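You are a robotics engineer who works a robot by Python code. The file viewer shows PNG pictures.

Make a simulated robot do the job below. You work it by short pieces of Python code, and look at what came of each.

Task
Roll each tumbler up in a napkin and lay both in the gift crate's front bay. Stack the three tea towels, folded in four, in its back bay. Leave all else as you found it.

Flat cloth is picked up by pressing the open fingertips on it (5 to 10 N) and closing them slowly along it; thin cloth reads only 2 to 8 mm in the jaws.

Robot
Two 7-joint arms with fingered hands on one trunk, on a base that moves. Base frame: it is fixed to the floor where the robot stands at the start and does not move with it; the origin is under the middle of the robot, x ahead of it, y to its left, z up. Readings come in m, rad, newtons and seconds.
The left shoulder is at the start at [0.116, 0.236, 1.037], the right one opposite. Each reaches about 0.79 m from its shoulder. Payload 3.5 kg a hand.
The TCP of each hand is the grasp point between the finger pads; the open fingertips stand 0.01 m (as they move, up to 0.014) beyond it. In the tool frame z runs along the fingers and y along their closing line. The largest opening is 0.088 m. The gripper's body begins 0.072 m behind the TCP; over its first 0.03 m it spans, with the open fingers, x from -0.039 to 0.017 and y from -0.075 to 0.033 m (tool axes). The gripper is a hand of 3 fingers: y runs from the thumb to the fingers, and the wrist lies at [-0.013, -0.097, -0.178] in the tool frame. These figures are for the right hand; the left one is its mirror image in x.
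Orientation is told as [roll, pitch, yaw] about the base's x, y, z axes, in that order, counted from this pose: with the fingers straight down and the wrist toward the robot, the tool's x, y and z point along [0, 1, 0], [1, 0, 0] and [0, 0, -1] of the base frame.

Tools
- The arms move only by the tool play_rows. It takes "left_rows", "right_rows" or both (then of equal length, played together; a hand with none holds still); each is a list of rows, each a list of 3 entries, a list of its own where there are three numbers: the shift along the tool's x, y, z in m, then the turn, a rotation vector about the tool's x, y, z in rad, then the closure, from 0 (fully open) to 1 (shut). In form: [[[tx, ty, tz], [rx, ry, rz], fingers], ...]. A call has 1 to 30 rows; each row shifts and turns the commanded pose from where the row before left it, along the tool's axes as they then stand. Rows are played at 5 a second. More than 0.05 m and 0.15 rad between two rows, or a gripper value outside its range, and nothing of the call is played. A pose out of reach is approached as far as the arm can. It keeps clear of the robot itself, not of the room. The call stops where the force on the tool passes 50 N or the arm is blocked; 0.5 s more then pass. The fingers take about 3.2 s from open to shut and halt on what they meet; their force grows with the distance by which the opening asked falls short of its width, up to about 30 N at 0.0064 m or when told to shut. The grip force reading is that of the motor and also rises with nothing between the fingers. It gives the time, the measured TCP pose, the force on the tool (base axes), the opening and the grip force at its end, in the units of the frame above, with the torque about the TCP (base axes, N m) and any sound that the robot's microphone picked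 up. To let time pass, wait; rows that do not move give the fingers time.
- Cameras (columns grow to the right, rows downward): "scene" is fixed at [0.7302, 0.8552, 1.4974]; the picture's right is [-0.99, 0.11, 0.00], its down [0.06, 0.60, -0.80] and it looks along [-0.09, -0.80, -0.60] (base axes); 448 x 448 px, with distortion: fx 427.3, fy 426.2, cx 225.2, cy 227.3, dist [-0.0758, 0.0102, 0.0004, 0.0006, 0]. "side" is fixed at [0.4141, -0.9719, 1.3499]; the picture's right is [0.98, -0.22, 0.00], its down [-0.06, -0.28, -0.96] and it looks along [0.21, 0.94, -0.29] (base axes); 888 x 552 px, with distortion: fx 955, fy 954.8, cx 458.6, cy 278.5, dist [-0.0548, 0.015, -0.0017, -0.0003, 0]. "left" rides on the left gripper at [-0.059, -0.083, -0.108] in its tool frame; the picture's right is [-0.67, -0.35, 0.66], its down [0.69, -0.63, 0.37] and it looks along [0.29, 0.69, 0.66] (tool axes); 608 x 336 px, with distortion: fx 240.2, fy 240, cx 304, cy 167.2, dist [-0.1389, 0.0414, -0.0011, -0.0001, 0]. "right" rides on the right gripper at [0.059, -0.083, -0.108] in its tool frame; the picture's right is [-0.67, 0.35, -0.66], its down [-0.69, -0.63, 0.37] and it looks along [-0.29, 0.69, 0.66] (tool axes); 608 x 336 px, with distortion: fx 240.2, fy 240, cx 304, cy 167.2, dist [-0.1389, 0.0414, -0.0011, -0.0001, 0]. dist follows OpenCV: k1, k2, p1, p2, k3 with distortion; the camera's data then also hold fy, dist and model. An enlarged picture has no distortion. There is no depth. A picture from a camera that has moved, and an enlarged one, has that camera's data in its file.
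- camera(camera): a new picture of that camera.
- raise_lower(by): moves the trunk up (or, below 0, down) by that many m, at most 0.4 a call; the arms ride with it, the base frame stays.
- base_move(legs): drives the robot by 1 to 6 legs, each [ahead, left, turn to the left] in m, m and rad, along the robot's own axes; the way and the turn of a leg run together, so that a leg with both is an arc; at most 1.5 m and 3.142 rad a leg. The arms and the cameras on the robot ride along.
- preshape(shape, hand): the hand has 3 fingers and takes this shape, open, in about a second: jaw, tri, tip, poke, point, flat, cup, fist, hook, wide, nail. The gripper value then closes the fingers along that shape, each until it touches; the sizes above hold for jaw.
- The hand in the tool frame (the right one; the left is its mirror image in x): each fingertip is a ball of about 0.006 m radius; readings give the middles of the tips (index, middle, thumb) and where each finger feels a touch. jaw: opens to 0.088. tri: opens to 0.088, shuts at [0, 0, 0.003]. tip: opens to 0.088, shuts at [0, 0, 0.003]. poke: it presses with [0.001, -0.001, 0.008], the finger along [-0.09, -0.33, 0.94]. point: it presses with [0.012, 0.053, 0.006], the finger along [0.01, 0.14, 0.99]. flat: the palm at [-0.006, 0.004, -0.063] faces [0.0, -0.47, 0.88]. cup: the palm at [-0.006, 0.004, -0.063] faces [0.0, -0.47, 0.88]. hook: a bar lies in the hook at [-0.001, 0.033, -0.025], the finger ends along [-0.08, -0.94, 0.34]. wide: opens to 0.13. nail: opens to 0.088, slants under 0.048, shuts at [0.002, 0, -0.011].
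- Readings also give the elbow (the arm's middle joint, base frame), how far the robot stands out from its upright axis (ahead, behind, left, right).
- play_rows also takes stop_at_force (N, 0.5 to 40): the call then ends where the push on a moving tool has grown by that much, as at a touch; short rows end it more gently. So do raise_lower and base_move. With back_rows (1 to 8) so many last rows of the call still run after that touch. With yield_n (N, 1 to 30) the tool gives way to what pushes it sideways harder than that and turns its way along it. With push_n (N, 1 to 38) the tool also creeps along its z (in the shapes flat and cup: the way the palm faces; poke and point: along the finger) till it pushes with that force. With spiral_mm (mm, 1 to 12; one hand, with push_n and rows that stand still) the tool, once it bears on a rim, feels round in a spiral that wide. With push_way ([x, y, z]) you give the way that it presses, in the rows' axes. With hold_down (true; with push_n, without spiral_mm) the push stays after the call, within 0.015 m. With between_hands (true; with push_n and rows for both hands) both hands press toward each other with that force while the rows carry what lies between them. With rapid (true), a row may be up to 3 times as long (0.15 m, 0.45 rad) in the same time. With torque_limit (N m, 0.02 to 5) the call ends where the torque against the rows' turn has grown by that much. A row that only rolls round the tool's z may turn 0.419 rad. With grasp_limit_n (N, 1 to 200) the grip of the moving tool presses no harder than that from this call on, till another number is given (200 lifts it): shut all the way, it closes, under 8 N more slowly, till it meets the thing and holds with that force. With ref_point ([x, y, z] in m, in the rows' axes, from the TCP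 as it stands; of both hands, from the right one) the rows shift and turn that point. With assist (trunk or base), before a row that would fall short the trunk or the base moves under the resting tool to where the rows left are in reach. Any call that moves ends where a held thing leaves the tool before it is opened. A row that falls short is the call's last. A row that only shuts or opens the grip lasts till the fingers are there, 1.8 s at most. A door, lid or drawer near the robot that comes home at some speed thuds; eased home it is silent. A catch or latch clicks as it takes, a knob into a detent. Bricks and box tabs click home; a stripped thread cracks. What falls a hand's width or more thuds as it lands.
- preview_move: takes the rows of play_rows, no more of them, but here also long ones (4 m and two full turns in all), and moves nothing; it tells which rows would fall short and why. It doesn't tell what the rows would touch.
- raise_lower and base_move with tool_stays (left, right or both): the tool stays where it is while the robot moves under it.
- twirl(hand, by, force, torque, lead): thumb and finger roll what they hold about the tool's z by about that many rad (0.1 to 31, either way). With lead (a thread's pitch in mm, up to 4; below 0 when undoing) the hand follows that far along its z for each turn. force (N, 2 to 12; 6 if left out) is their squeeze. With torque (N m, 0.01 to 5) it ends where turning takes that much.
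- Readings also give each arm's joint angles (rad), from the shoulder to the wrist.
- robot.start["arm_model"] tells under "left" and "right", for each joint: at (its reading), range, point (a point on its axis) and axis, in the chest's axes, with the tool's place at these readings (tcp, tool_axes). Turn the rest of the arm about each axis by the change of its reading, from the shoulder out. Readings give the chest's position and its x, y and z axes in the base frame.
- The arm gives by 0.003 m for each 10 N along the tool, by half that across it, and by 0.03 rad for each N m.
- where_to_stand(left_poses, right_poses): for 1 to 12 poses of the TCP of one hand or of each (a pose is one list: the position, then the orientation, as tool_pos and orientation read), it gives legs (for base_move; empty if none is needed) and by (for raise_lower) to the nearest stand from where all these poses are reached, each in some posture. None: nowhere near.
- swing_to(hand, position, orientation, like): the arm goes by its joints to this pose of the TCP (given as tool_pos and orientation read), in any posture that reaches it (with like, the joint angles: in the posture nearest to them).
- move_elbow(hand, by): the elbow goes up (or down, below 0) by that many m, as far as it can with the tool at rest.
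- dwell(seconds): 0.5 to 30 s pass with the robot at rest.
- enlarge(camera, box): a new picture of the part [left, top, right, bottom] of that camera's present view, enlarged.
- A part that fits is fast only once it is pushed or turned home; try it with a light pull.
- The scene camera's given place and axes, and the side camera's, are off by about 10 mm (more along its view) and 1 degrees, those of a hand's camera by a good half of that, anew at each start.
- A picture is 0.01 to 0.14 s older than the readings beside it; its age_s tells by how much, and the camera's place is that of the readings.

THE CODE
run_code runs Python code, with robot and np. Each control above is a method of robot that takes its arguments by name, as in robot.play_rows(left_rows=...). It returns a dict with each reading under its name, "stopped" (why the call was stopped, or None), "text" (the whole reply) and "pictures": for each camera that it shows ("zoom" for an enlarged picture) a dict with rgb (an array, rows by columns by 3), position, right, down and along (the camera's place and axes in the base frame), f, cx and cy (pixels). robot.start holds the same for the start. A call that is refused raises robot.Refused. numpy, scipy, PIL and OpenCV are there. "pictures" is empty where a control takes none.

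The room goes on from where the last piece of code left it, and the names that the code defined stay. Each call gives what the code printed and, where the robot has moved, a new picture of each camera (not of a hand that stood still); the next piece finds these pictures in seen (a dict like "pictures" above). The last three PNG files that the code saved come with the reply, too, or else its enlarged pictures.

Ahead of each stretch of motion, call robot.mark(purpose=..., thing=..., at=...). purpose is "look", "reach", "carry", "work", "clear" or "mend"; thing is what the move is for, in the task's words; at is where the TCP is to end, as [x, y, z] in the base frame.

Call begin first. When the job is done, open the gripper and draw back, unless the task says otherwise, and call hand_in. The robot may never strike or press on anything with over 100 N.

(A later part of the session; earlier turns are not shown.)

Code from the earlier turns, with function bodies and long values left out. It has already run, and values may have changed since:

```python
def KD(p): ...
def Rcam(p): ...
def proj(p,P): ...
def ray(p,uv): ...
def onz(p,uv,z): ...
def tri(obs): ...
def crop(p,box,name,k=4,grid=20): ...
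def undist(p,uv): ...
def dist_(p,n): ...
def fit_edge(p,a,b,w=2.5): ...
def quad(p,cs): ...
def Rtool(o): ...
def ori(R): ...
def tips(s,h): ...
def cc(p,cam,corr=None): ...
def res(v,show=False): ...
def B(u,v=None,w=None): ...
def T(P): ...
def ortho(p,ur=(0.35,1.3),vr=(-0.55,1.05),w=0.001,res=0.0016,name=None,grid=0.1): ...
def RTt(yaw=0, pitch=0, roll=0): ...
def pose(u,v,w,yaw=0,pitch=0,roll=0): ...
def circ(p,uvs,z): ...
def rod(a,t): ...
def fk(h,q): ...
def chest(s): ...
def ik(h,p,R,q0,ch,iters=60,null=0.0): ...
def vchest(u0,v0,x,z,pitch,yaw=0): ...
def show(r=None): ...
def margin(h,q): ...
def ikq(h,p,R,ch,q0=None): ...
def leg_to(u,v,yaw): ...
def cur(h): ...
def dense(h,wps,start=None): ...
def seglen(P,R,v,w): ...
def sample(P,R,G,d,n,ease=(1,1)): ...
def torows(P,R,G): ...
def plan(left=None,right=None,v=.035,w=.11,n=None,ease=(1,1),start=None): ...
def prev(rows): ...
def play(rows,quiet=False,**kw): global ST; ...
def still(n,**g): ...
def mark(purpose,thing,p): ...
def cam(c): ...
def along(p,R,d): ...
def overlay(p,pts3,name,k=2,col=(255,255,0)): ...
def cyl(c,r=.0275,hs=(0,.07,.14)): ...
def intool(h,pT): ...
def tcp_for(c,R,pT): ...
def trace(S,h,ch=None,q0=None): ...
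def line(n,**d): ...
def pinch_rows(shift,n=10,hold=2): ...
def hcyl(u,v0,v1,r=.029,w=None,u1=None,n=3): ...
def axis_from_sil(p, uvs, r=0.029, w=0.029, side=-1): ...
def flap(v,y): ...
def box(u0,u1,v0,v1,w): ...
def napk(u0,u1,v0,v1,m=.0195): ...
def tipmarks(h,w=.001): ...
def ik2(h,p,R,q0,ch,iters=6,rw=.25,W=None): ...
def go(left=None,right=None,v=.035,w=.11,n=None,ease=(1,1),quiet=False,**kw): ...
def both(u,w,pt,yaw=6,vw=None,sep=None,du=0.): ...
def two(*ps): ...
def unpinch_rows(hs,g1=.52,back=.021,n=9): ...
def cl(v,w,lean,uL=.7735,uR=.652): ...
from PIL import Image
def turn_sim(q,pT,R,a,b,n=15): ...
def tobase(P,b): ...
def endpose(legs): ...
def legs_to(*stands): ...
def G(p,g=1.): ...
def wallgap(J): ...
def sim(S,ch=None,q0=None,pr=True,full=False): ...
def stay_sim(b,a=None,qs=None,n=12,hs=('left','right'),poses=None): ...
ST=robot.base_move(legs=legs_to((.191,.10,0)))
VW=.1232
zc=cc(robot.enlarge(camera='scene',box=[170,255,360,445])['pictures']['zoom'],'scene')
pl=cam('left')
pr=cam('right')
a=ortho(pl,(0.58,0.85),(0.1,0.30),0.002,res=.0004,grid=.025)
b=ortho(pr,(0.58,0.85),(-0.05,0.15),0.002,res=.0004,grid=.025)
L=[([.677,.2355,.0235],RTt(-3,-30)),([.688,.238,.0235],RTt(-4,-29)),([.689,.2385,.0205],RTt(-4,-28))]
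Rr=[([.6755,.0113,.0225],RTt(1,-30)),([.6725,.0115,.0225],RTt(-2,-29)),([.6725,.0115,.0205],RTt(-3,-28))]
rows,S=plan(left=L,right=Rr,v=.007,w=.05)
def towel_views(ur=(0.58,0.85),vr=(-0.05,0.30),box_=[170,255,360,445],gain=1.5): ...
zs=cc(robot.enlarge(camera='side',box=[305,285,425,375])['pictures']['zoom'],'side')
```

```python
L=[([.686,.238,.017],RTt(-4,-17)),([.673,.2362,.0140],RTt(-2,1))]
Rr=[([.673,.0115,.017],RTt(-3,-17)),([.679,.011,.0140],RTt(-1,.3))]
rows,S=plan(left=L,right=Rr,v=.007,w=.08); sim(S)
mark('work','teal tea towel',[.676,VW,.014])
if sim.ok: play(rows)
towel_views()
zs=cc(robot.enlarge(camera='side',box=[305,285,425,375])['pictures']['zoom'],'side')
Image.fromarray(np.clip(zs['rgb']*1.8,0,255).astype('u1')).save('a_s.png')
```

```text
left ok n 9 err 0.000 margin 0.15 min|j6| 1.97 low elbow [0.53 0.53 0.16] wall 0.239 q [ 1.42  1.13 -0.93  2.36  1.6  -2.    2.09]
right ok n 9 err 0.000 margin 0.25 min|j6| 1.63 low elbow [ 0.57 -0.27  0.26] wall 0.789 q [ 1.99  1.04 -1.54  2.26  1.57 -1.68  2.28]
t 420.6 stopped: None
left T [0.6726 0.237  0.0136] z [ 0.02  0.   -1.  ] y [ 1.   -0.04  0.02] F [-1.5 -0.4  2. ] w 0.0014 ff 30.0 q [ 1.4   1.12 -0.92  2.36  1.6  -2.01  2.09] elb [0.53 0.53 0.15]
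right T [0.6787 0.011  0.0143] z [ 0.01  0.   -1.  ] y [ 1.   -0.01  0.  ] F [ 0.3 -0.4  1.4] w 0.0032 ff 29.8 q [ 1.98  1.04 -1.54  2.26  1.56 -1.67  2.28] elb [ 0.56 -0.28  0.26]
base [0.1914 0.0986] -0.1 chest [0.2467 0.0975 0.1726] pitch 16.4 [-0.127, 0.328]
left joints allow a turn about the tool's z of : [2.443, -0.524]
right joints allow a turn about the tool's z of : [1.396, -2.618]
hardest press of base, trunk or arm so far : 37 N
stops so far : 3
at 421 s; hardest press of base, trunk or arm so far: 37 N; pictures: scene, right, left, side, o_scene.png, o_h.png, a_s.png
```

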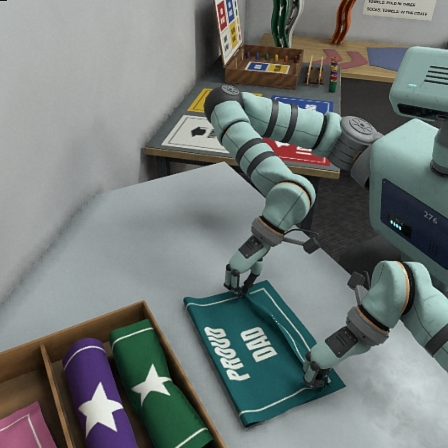

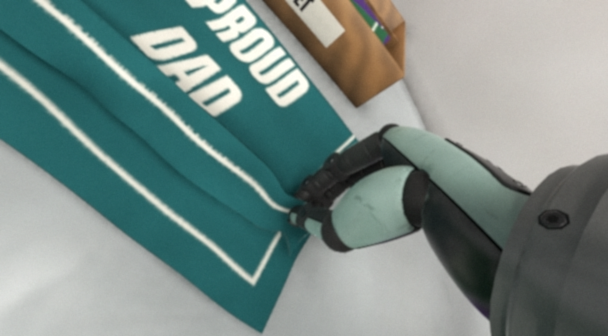

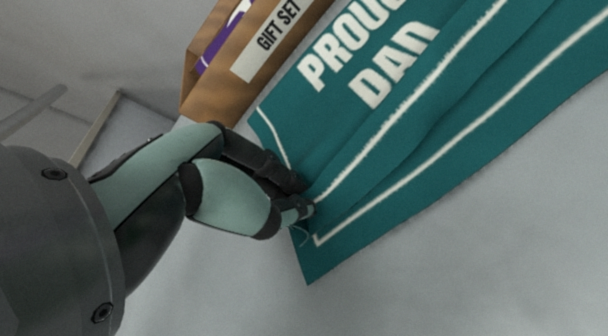

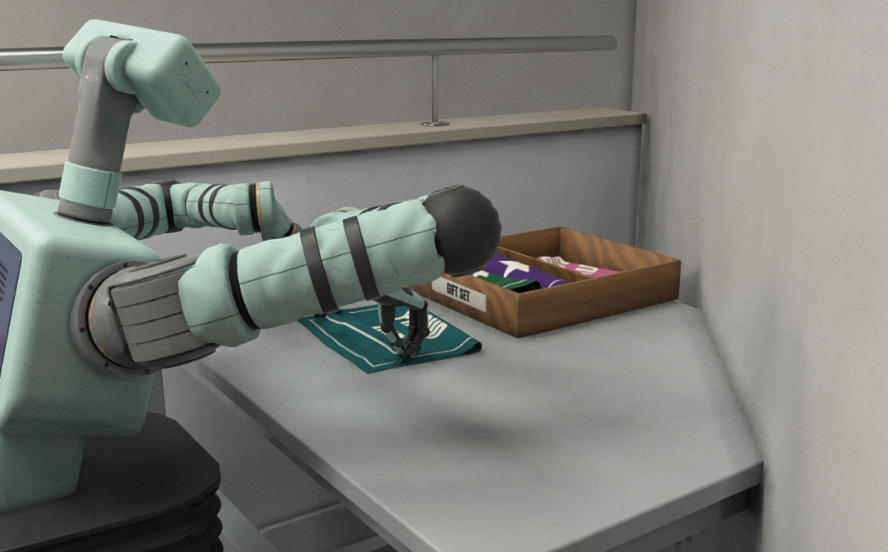

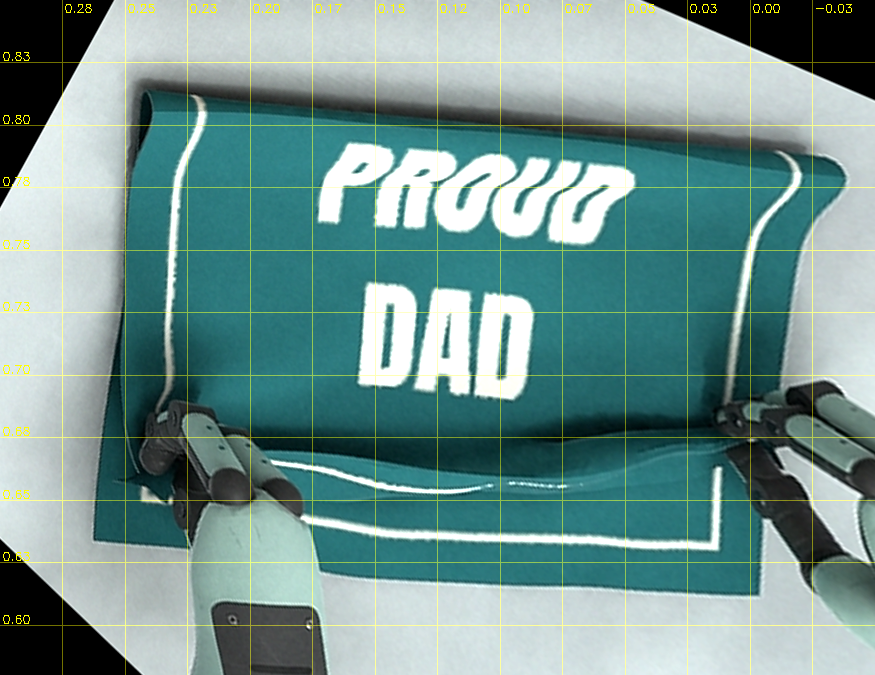

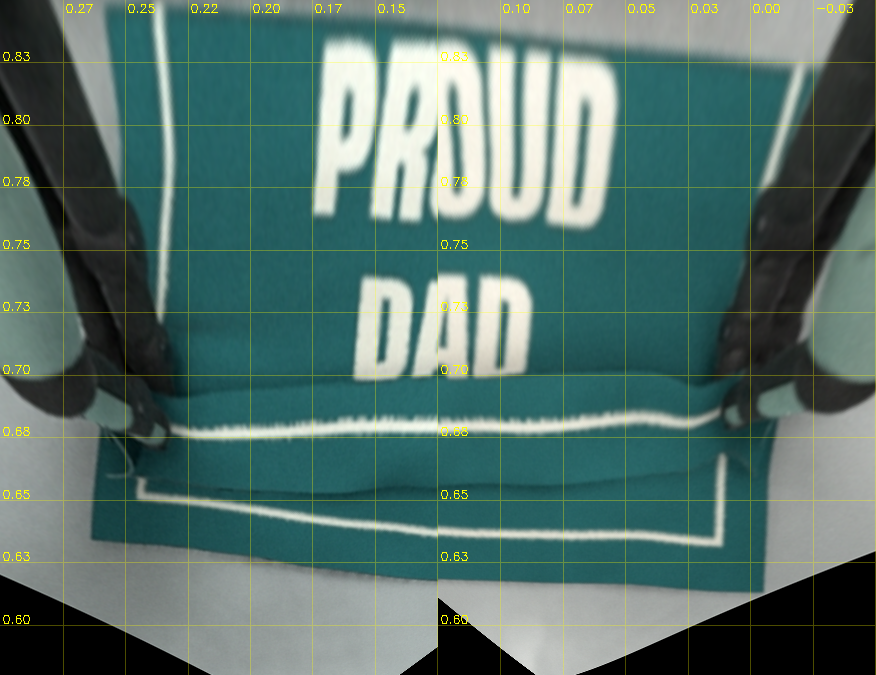

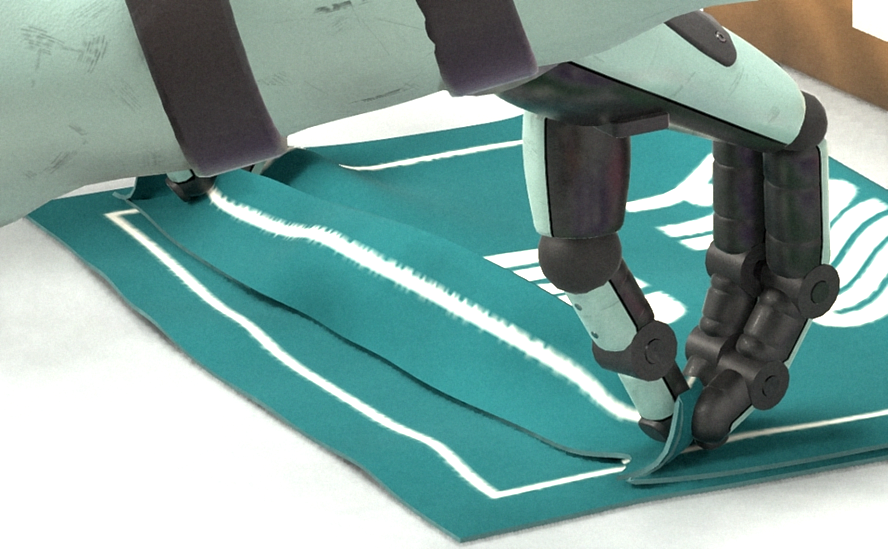

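```python
def unp(h,g0,g1,back,n):
    R=cur(h)[1]; y=R[:,1]*[1,1,0]; y/=np.linalg.norm(y)
    return [[(-R.T@y*back/n).tolist(),[0,0,0],float(g)] for g in np.linspace(g0,g1,n+1)[1:]]
mark('work','teal tea towel',[.66,VW,.013])
rows={'left':[[[0,0,0],[0,0,0],1.]]*2+[[[0,0,0],[0,0,0],.95]]+unp('left',.95,.76,.003,5),
      'right':[[[0,0,0],[0,0,0],1.]]*2+[[[0,0,0],[0,0,0],.93]]+unp('right',.93,.75,.015,5)}
play(rows,push_n=4)
towel_views()
zs=cc(robot.enlarge(camera='side',box=[305,285,425,375])['pictures']['zoom'],'side')
Image.fromarray(np.clip(zs['rgb']*1.8,0,255).astype('u1')).save('a_s.png')
print(T(tips(ST,'left')).round(4),T(tips(ST,'right')).round(4))
```

```text
t 422.7 stopped: None
left T [0.6699 0.2364 0.012 ] z [ 0.02  0.   -1.  ] y [ 1.   -0.04  0.02] F [-0.8  0.2  3.4] w 0.0238 ff 1.1 q [ 1.4   1.12 -0.93  2.37  1.6  -2.01  2.1 ] elb [0.53 0.53 0.15]
right T [0.6641 0.0111 0.0125] z [ 0.  0. -1.] y [ 1.   -0.02  0.  ] F [-0.8  0.8  4.7] w 0.0249 ff 16.6 q [ 2.    1.04 -1.55  2.31  1.57 -1.7   2.34] elb [ 0.56 -0.28  0.27]
base [0.1914 0.0986] -0.1 chest [0.2465 0.0977 0.1725] pitch 16.4 [-0.127, 0.328]
left joints allow a turn about the tool's z of : [2.443, -0.524]
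right joints allow a turn about the tool's z of : [1.396, -2.618]
hardest press of base, trunk or arm so far : 37 N
stops so far : 3
[[0.6855 0.2302 0.0087]
 [0.6882 0.2459 0.0087]
 [0.6508 0.2376 0.0089]] [[0.6798 0.0157 0.0088]
 [0.6787 0.0019 0.0099]
 [0.6441 0.0111 0.0105]]
at 424 s; hardest press of base, trunk or arm so far: 37 N; pictures: scene, right, left, side, o_scene.png, o_h.png, a_s.png
```

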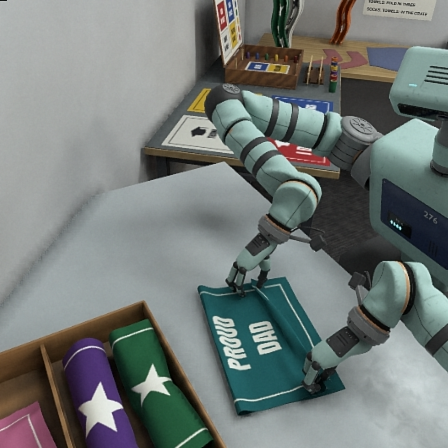

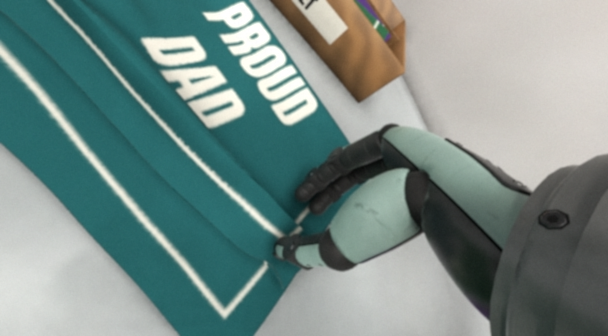

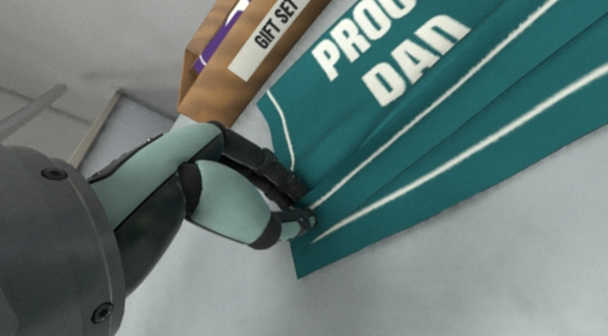

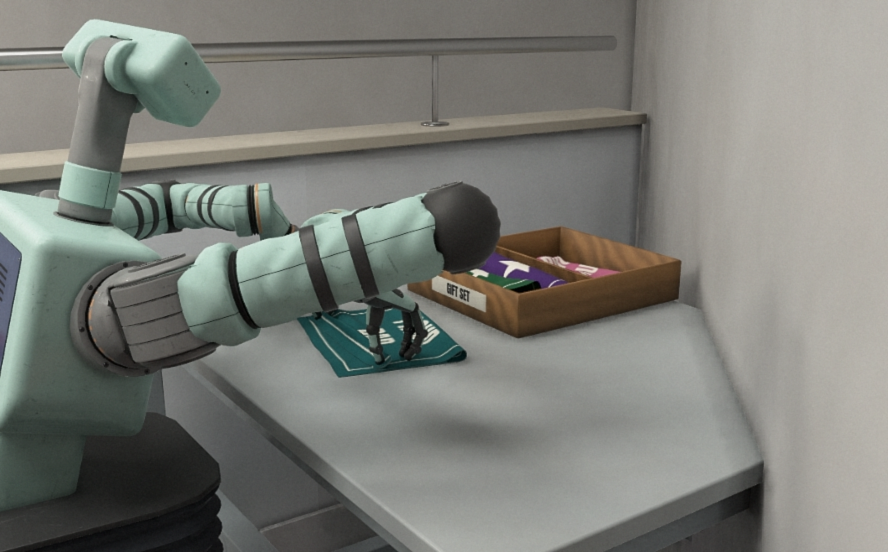

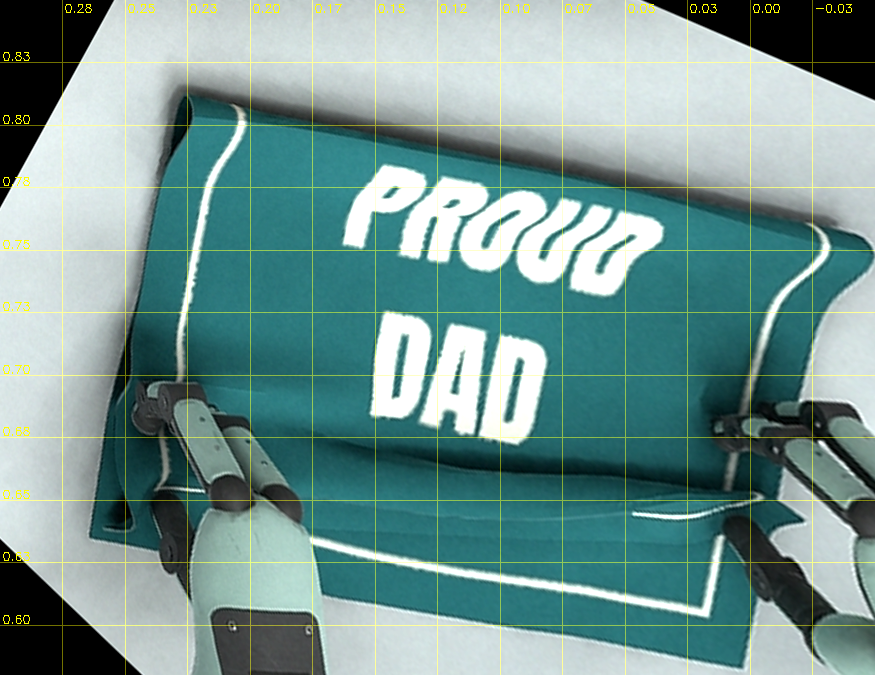

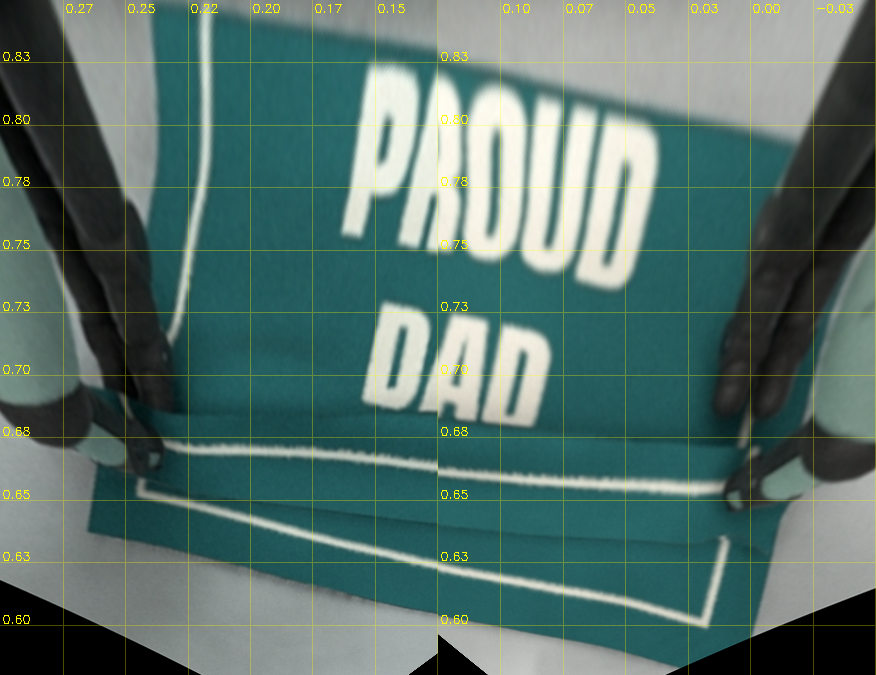

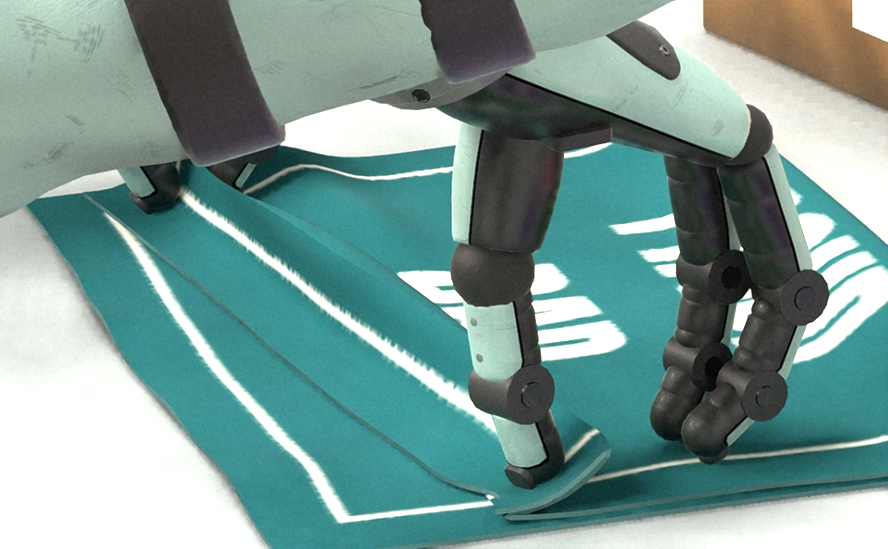

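```python
mark('mend','teal tea towel',[.655,.012,.013])
p,R=cur('right'); pT=T(p).ravel()
rows,S=plan(right=[(pT+[0,0,.0005],RTt(-4,-4.),.75)],n=3)
rows['left']=still(3,left=.76)['left']
r=still(3,left=.76,right=.75)
play({h:rows[h]+r[h] for h in r},push_n=6,quiet=True)
print(T(tips(ST,'right')).round(4))
rows={'left':still(5,left=.76)['left'],'right':unp('right',.75,.6,.0075,4)+[[[0,0,0],[0,0,0],.6]]}
play(rows,push_n=6)
towel_views(ur=(.56,.83))
zs=cc(robot.enlarge(camera='side',box=[305,295,425,385])['pictures']['zoom'],'side')
Image.fromarray(np.clip(zs['rgb']*1.8,0,255).astype('u1')).save('a_s.png')
print(T(tips(ST,'left')).round(4),T(tips(ST,'right')).round(4))
print([k for k in ST if 'touch' in k],[ST[k] for k in ST if 'touch' in k])
```

```text
[[0.6811 0.0154 0.0094]
 [0.6806 0.0011 0.0088]
 [0.6467 0.0128 0.0104]]
t 427.1 stopped: None
left T [0.67   0.2361 0.0112] z [ 0.02  0.   -1.  ] y [ 1.   -0.04  0.02] F [-1.1  1.2  6.5] w 0.0122 ff 0.0 q [ 1.4   1.12 -0.93  2.37  1.59 -2.01  2.1 ] elb [0.53 0.53 0.15]
right T [0.6562 0.0118 0.0118] z [-0.06  0.   -1.  ] y [ 1.   -0.07 -0.06] F [ 0.8 -0.1  4.1] w 0.0328 ff 13.8 q [ 2.02  1.02 -1.56  2.29  1.67 -1.71  2.37] elb [ 0.56 -0.27  0.27]
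base [0.1913 0.0986] -0.1 chest [0.2462 0.0977 0.1725] pitch 16.4 [-0.127, 0.328]
left joints allow a turn about the tool's z of : [2.443, -0.524]
right joints allow a turn about the tool's z of : [1.396, -2.618]
hardest press of base, trunk or arm so far : 37 N
stops so far : 3
[[0.678  0.2316 0.0084]
 [0.6818 0.2446 0.0083]
 [0.6594 0.2364 0.0087]] [[0.6756 0.015  0.0083]
 [0.6784 0.0008 0.0089]
 [0.6402 0.014  0.0119]]
[] []
at 428 s; hardest press of base, trunk or arm so far: 37 N; pictures: scene, right, side, o_scene.png, o_h.png, a_s.png
```

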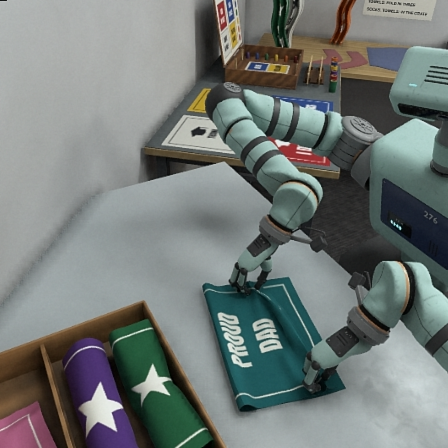

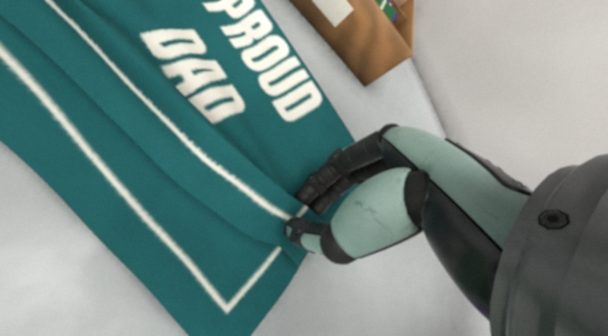

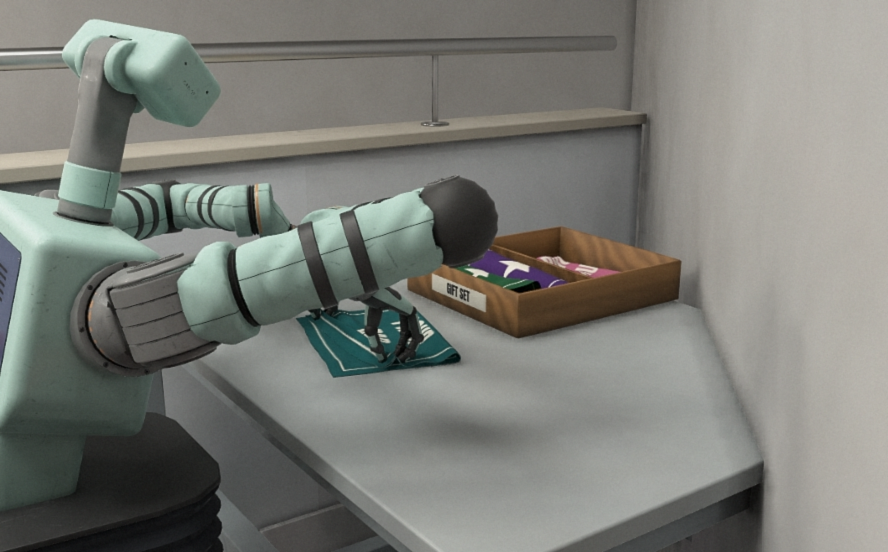

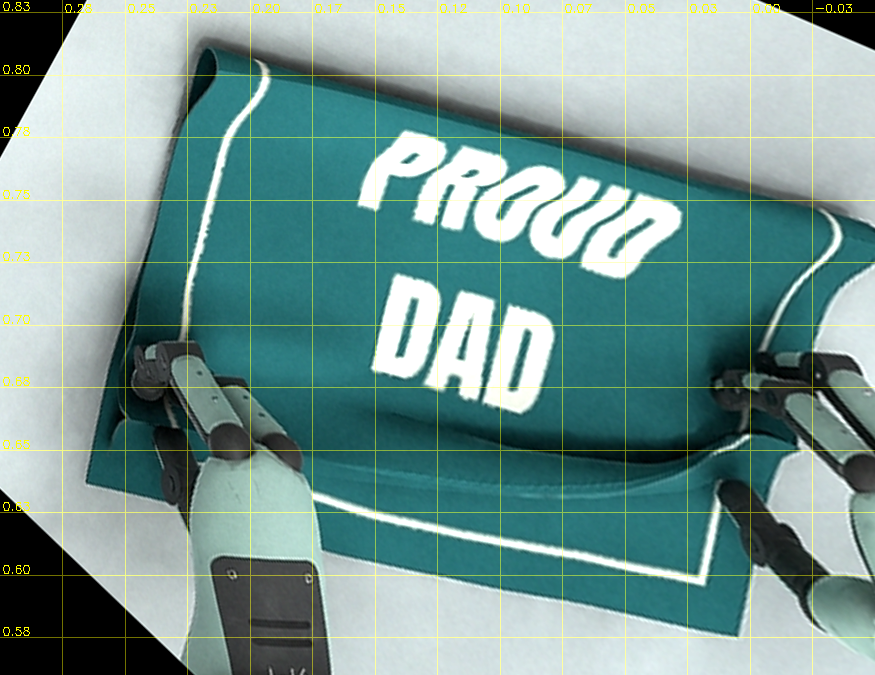

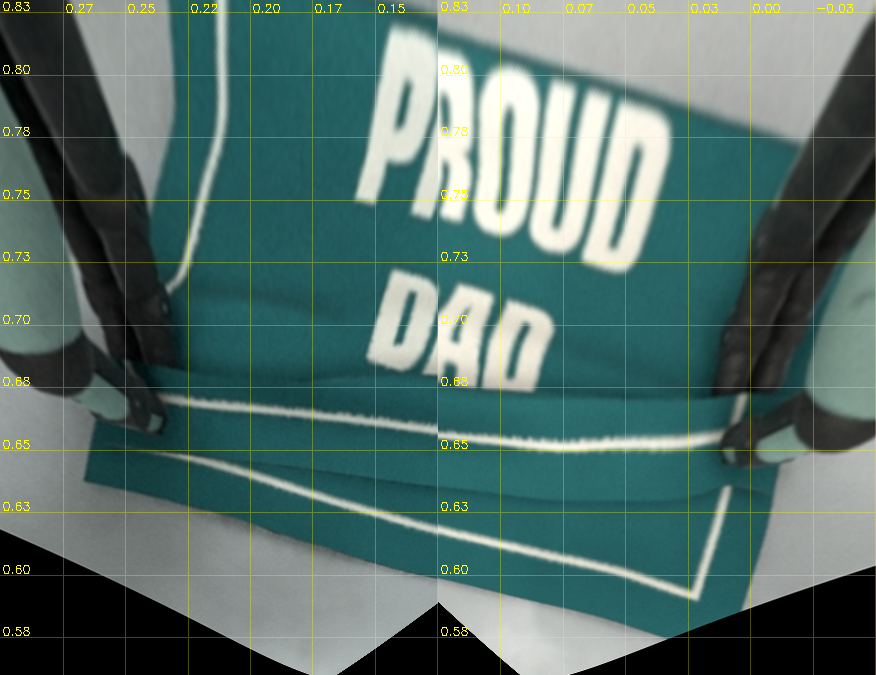

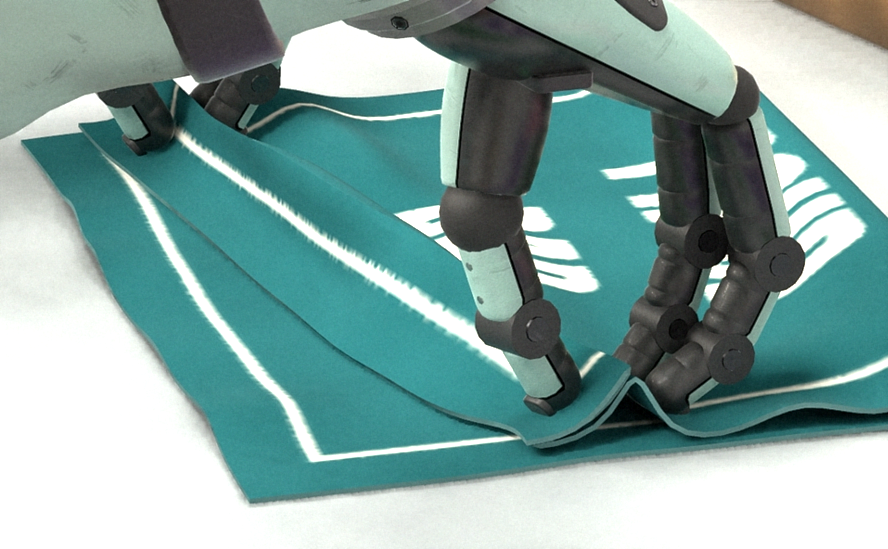

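```python
mark('work','teal tea towel',[.666,.236,.012])
rows={'left':unp('left',.76,.52,.004,6)+[[[0,0,0],[0,0,0],.52]]*2,'right':still(8,right=.6)['right']}
play(rows,push_n=3.5,quiet=True)
print(T(tips(ST,'left')).round(4),T(tips(ST,'right')).round(4))
mark('clear','teal tea towel',[.68,.12,.05])
go(left=[([.666,.236,.035],RTt(-2,1),.52),([.68,.22,.06],RTt(-8,0),.52)],right=[([.656,.012,.035],RTt(-4,-3),.6),([.655,.012,.06],RTt(-8,0),.6)],v=.015)
towel_views(ur=(.56,.83),vr=(-.07,.28))
zs=cc(robot.enlarge(camera='side',box=[305,295,425,385])['pictures']['zoom'],'side')
Image.fromarray(np.clip(zs['rgb']*1.8,0,255).astype('u1')).save('a_s.png')
```

```text
[[0.6769 0.231  0.0099]
 [0.6839 0.2456 0.009 ]
 [0.6572 0.2362 0.0124]] [[0.6699 0.0165 0.0088]
 [0.6695 0.0021 0.0085]
 [0.6418 0.0119 0.011 ]]
left ok n 6 err 0.000 margin 0.12 min|j6| 2.00 low elbow [0.53 0.53 0.15] wall 0.238 q [ 1.52  1.11 -0.86  2.29  1.76 -2.    1.96]
right ok n 6 err 0.000 margin 0.22 min|j6| 1.71 low elbow [ 0.56 -0.27  0.27] wall 0.778 q [ 2.17  1.04 -1.55  2.3   1.82 -1.79  2.46]
STOPPED stopped in row 3 (left hand): the held thing left the tool; the commanded pose is now the measured one
t 431.6 stopped: stopped in row 3 (left hand): the held thing left the tool; the commanded pose is now the measured one
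left T [0.6655 0.2362 0.0318] z [ 0.02  0.   -1.  ] y [ 1.   -0.04  0.02] F [-1.8  1.2  0.7] w 0.038 ff 0.0 q [ 1.47  1.14 -0.92  2.38  1.68 -2.03  2.13] elb [0.53 0.53 0.17]
right T [0.6563 0.0123 0.0304] z [-0.07  0.   -1.  ] y [ 1.   -0.07 -0.07] F [ 1.1 -0.5  1.2] w 0.0322 ff 0.1 q [ 2.06  1.04 -1.54  2.28  1.74 -1.71  2.34] elb [ 0.56 -0.27  0.28]
base [0.1914 0.0986] -0.1 chest [0.2466 0.0977 0.1725] pitch 16.4 [-0.127, 0.328]
left joints allow a turn about the tool's z of : [2.443, -0.524]
right joints allow a turn about the tool's z of : [1.396, -2.443]
hardest press of base, trunk or arm so far : 37 N
stops so far : 3
stopped in row 3 (left hand) : the held thing left the tool; the commanded pose is now the measured one
at 432 s; hardest press of base, trunk or arm so far: 37 N; pictures: scene, right, left, side, o_scene.png, o_h.png, a_s.png
```

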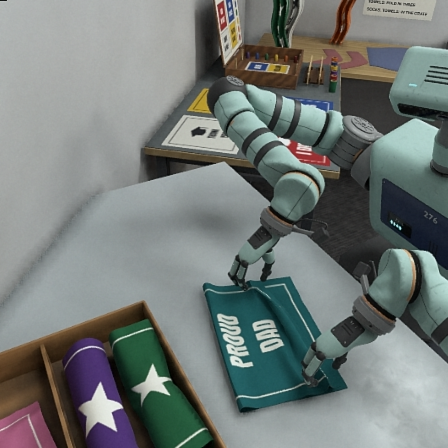

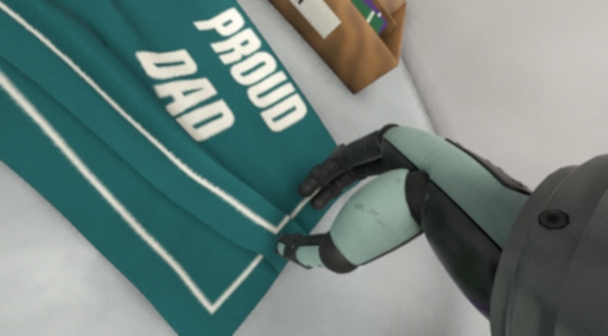

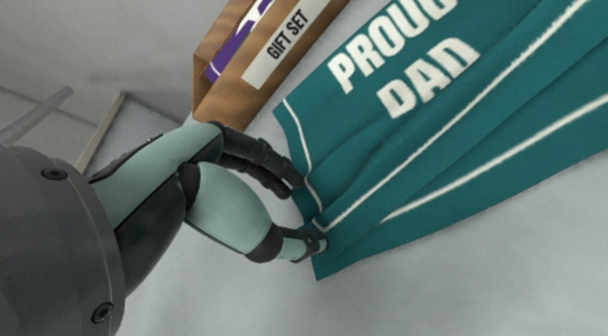

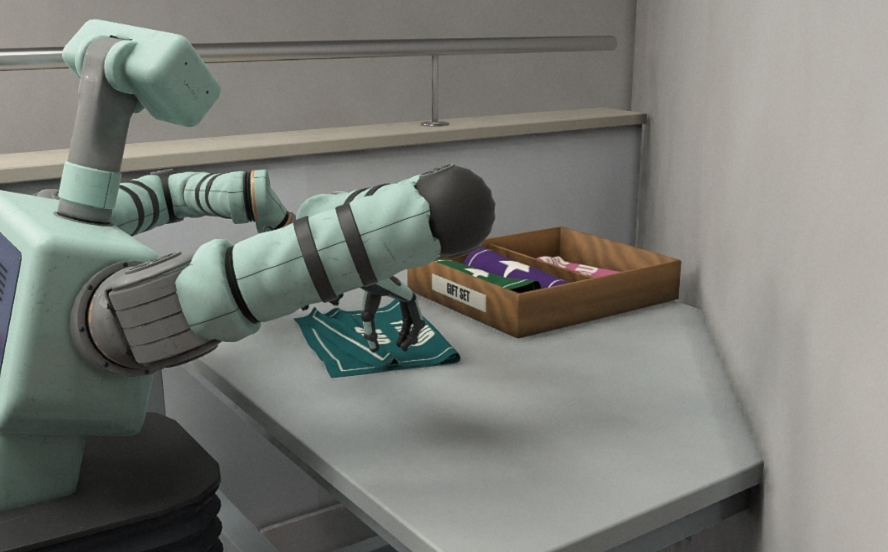

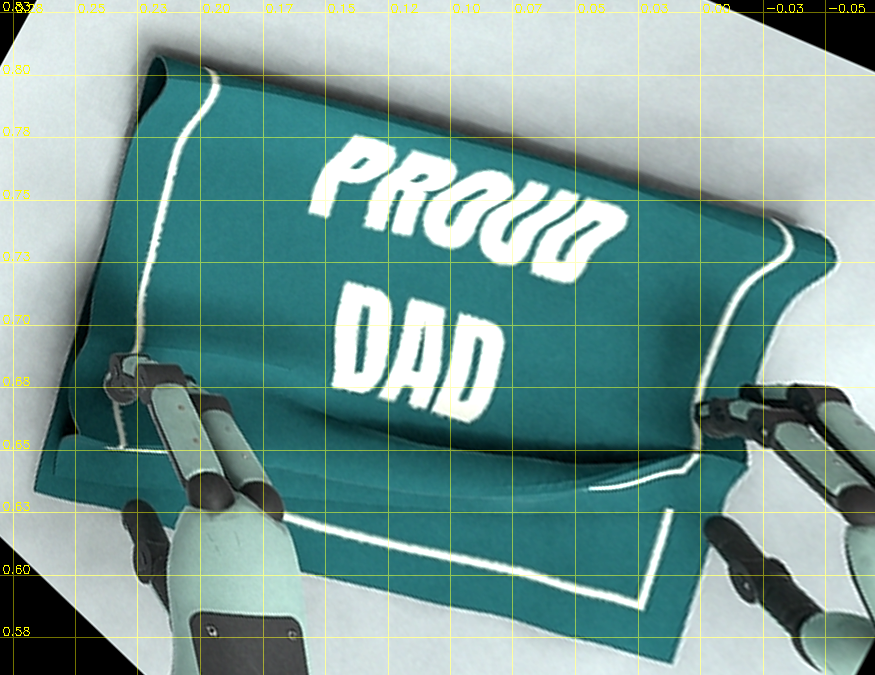

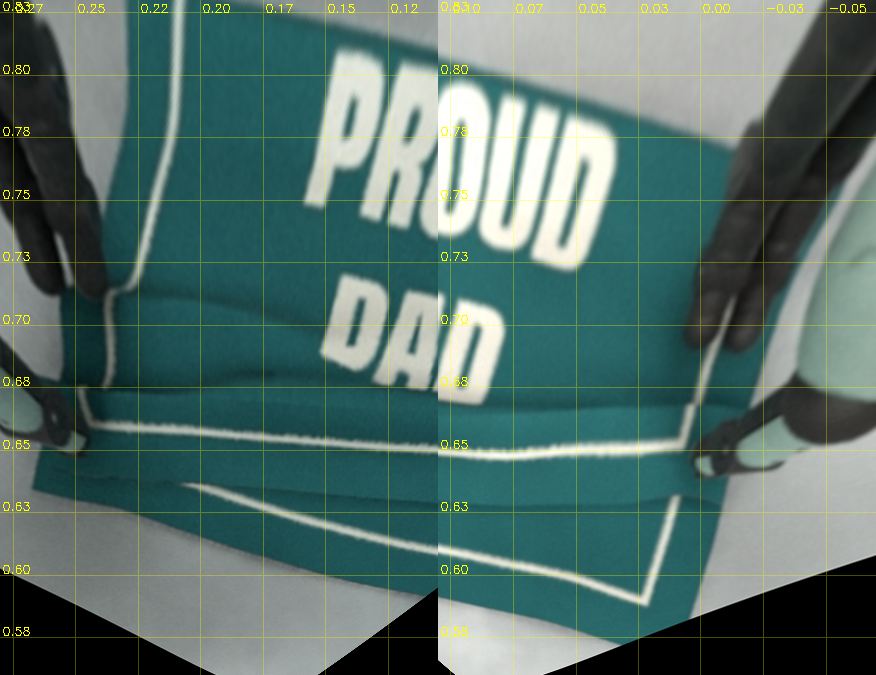

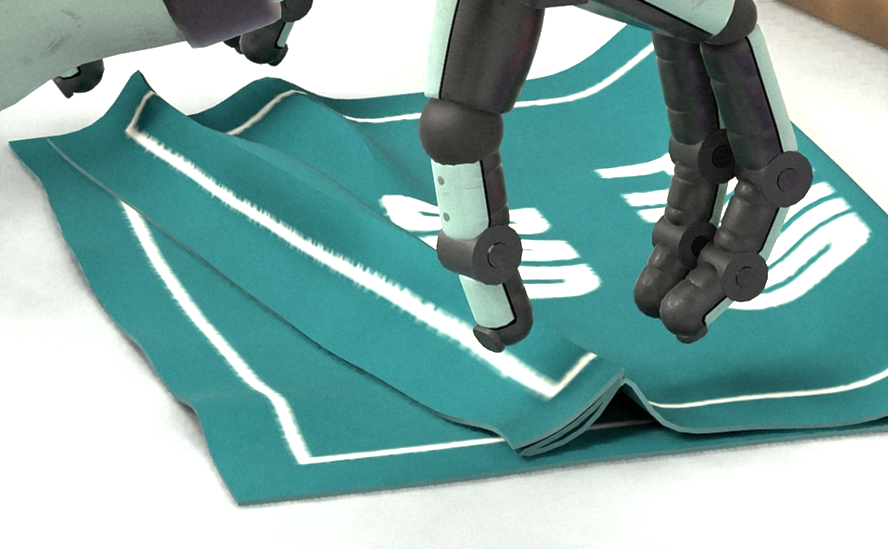

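```python
L=[([.71,.218,.055],RTt(-9,1),.55),([.766,.198,.045],RTt(-15,1),.55)]
Rr=[([.682,.009,.052],RTt(-9,-1),.56),([.714,.005,.045],RTt(-15,.3),.55)]
rows,S=plan(left=L,right=Rr,v=.025); sim(S)
mark('mend','teal tea towel',[.74,.10,.045])
if sim.ok: play(rows)
pl=cam('left'); pr=cam('right')
a=ortho(pl,(.68,.86),(.12,.28),0.01,res=.0003,grid=.02); b=ortho(pr,(.63,.81),(-.08,.08),0.01,res=.0003,grid=.02)
Image.fromarray(np.hstack([a,b])).save('o_h.png')
print(T(tips(ST,'left')).round(4),T(tips(ST,'right')).round(4))
zs=cc(robot.enlarge(camera='side',box=[320,270,500,390])['pictures']['zoom'],'side')
Image.fromarray(np.clip(zs['rgb']*1.8,0,255).astype('u1')).save('a_s.png')
```

```text
left ok n 7 err 0.000 margin 0.13 min|j6| 1.83 low elbow [0.56 0.49 0.14] wall 0.239 q [ 1.44  0.92 -0.8   1.94  1.55 -1.83  1.51]
right ok n 7 err 0.000 margin 0.24 min|j6| 1.71 low elbow [ 0.56 -0.27  0.28] wall 0.771 q [ 2.1   0.98 -1.58  2.09  1.76 -1.78  2.42]
t 433.4 stopped: None
left T [0.7664 0.1982 0.0446] z [ 0.02 -0.01 -1.  ] y [ 0.97 -0.26  0.02] F [-3.6  1.3  2.3] w 0.04 ff 0.1 q [ 1.46  0.93 -0.82  1.94  1.54 -1.81  1.52] elb [0.56 0.49 0.14]
right T [0.7142 0.0046 0.0451] z [ 0.  0. -1.] y [ 0.97 -0.26  0.  ] F [-0.3 -0.3  2.1] w 0.0394 ff 0.0 q [ 2.1   0.99 -1.58  2.09  1.75 -1.77  2.41] elb [ 0.56 -0.26  0.29]
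base [0.1914 0.0986] -0.1 chest [0.2475 0.0975 0.1724] pitch 16.5 [-0.127, 0.328]
left joints allow a turn about the tool's z of : [2.094, -1.745]
right joints allow a turn about the tool's z of : [1.222, -2.618]
hardest press of base, trunk or arm so far : 37 N
stops so far : 3
Traceback (most recent call last):
  File "code151", line 8, in <module>
    Image.fromarray(np.hstack([a,b])).save('o_h.png')
                    ~~~~~~~~~^^^^^^^
ValueError: all the input array dimensions except for the concatenation axis must match exactly, but along dimension 0, the array at index 0 has size 600 and the array at index 1 has size 601
at 433 s; hardest press of base, trunk or arm so far: 37 N; pictures: scene, right, left, side
```

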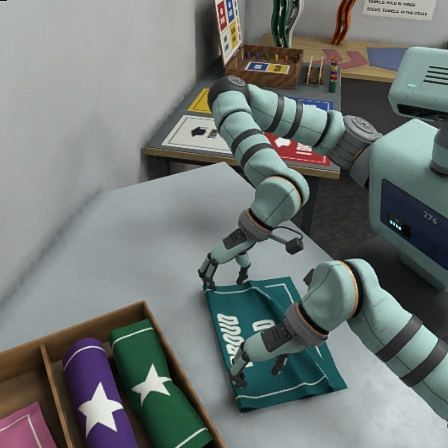

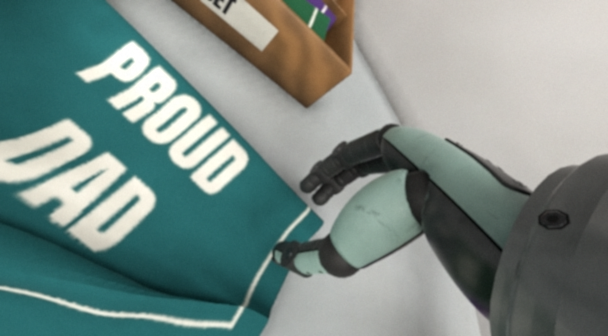

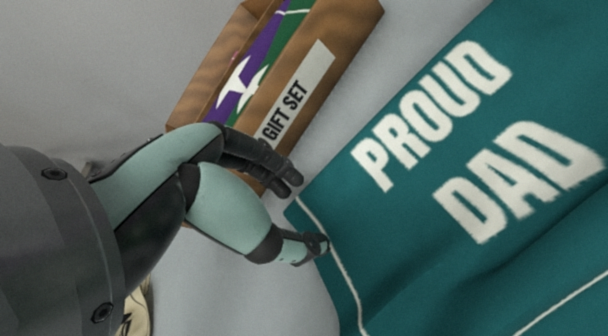

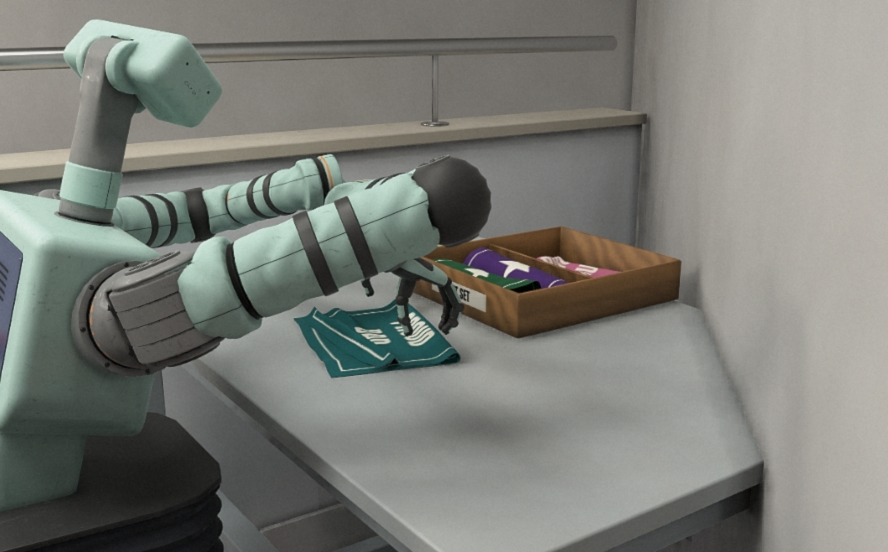

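```python
def hs(*im):
    h=min(i.shape[0] for i in im); return np.hstack([i[:h] for i in im])
Image.fromarray(hs(a,b)).save('o_h.png')
print(T(tips(ST,'left')).round(4),T(tips(ST,'right')).round(4))
zs=cc(robot.enlarge(camera='side',box=[380,290,480,380])['pictures']['zoom'],'side')
Image.fromarray(np.clip(zs['rgb']*1.8,0,255).astype('u1')).save('a_s.png')
zc=cc(robot.enlarge(camera='scene',box=[215,345,295,425])['pictures']['zoom'],'scene')
Image.fromarray(np.clip(zc['rgb']*1.8,0,255).astype('u1')).resize((896,896)).save('a_zoom.png')
```

```text
[[0.7897 0.1865 0.0406]
 [0.7949 0.2007 0.0424]
 [0.7408 0.2052 0.0417]] [[ 0.7397  0.0029  0.0423]
 [ 0.7361 -0.0103  0.0418]
 [ 0.6885  0.0105  0.0421]]
at 433 s; hardest press of base, trunk or arm so far: 37 N; pictures: o_h.png, a_s.png, a_zoom.png
```

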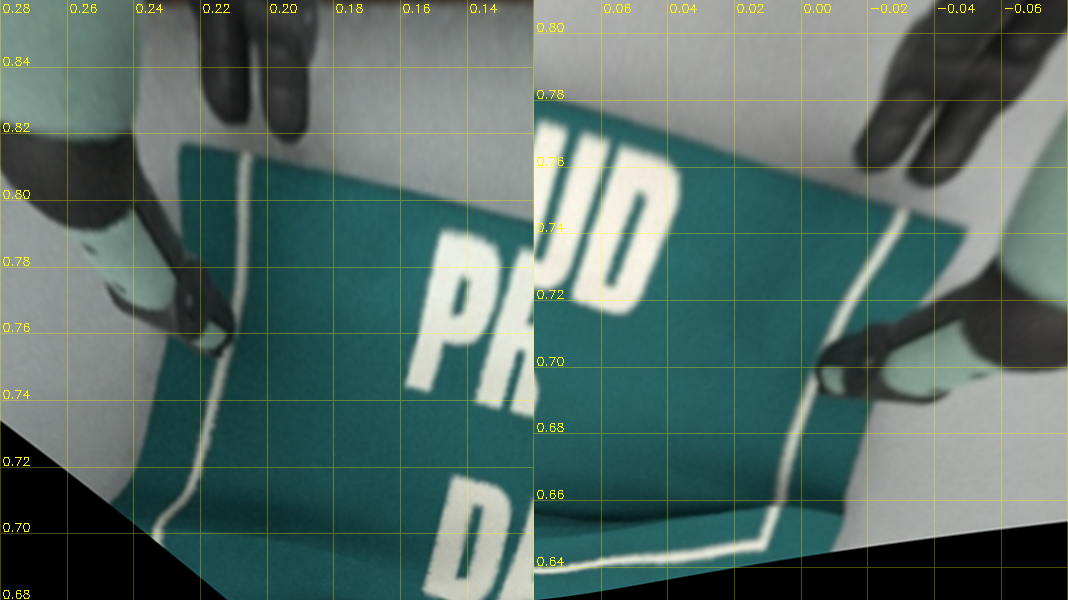

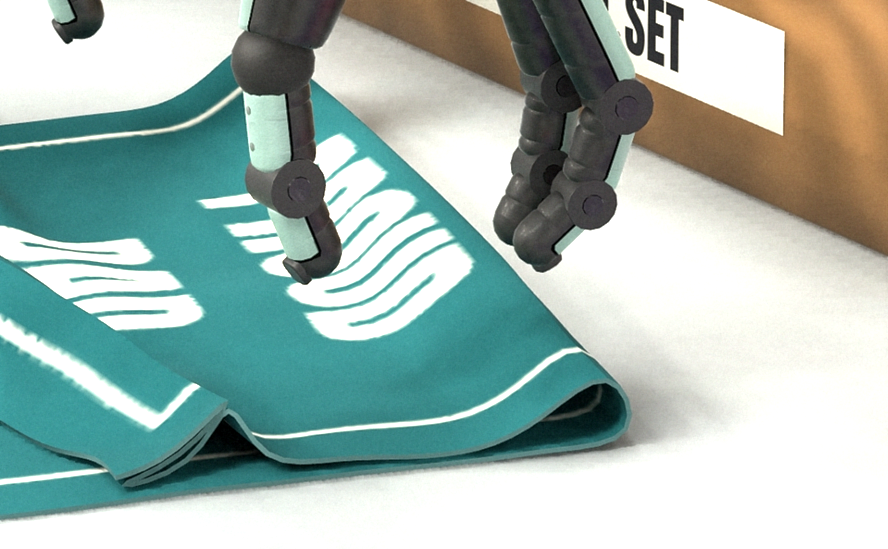

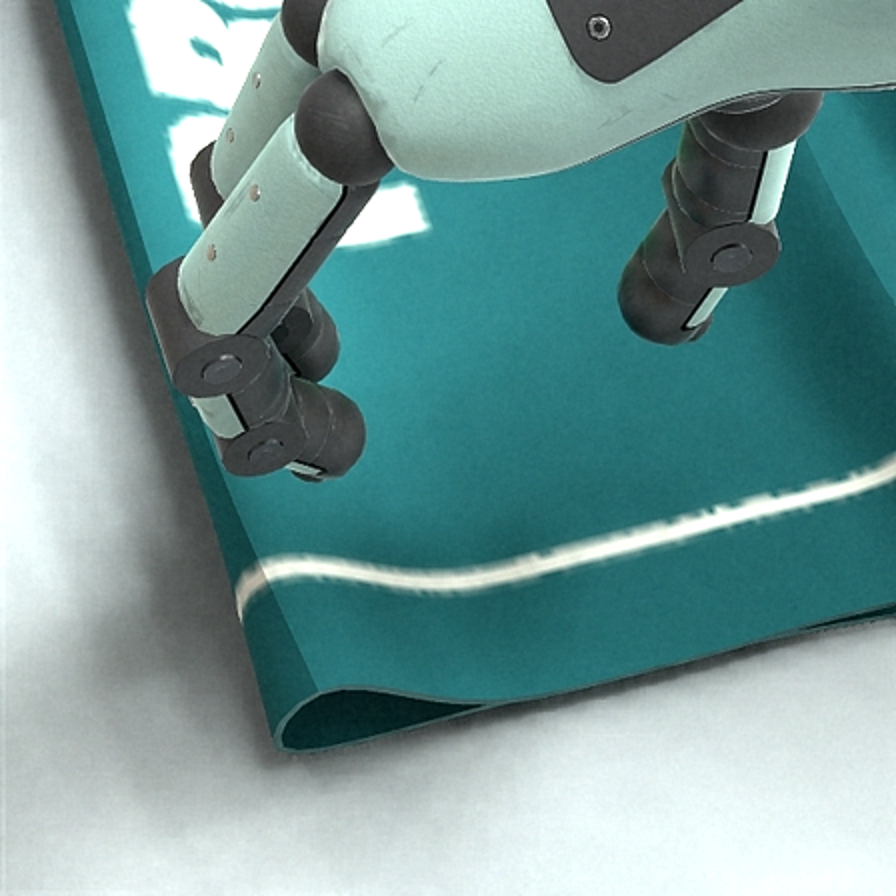

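```python
mark('mend','teal tea towel',[.737,.10,.013])
go(left=[([.7635,.1995,.0145],RTt(-15,1),.55)],right=[([.708,.004,.0145],RTt(-15,.3),.55)],v=.014,quiet=True)
r=still(6,left=.55,right=.55); r2=pinch_rows({'left':0.0,'right':0.0},n=10,hold=2)
play({h:r[h]+r2[h] for h in r},push_n=9.5)
print(T(tips(ST,'left')).round(4),T(tips(ST,'right')).round(4))
zs=cc(robot.enlarge(camera='side',box=[330,280,480,390])['pictures']['zoom'],'side')
Image.fromarray(np.clip(zs['rgb']*1.8,0,255).astype('u1')).save('a_s.png')
zc=cc(robot.enlarge(camera='scene',box=[225,335,315,425])['pictures']['zoom'],'scene')
Image.fromarray(np.clip(zc['rgb']*1.8,0,255).astype('u1')).resize((896,896)).save('a_zoom.png')
```

```text
t 442.2 stopped: None
left T [0.7628 0.1984 0.01  ] z [ 0.02 -0.01 -1.  ] y [ 0.96 -0.26  0.02] F [-2.7 -1.9 11.1] w 0.0052 ff 30.4 q [ 1.36  0.91 -0.82  1.96  1.43 -1.75  1.48] elb [0.55 0.49 0.11]
right T [0.7076 0.0041 0.0103] z [ 0.01 -0.   -1.  ] y [ 0.96 -0.26  0.01] F [0.2 1.1 9.8] w 0.0061 ff 29.6 q [ 2.04  0.96 -1.62  2.12  1.65 -1.76  2.49] elb [ 0.57 -0.25  0.27]
base [0.1914 0.0986] -0.1 chest [0.2445 0.0974 0.173 ] pitch 16.2 [-0.127, 0.328]
left_mean force : [-0.84, -1.27, 8.61]
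right_mean force : [0.41, 0.96, 8.72]
left joints allow a turn about the tool's z of : [2.269, -1.047]
right joints allow a turn about the tool's z of : [1.222, -2.793]
hardest press of base, trunk or arm so far : 37 N
stops so far : 3
[[0.7684 0.1918 0.0086]
 [0.7699 0.2056 0.0095]
 [0.7601 0.1991 0.0096]] [[ 0.7147  0.0071  0.009 ]
 [ 0.7141 -0.0083  0.0078]
 [ 0.7024  0.0064  0.0091]]
at 442 s; hardest press of base, trunk or arm so far: 37 N; pictures: scene, right, left, side, a_s.png, a_zoom.png
```

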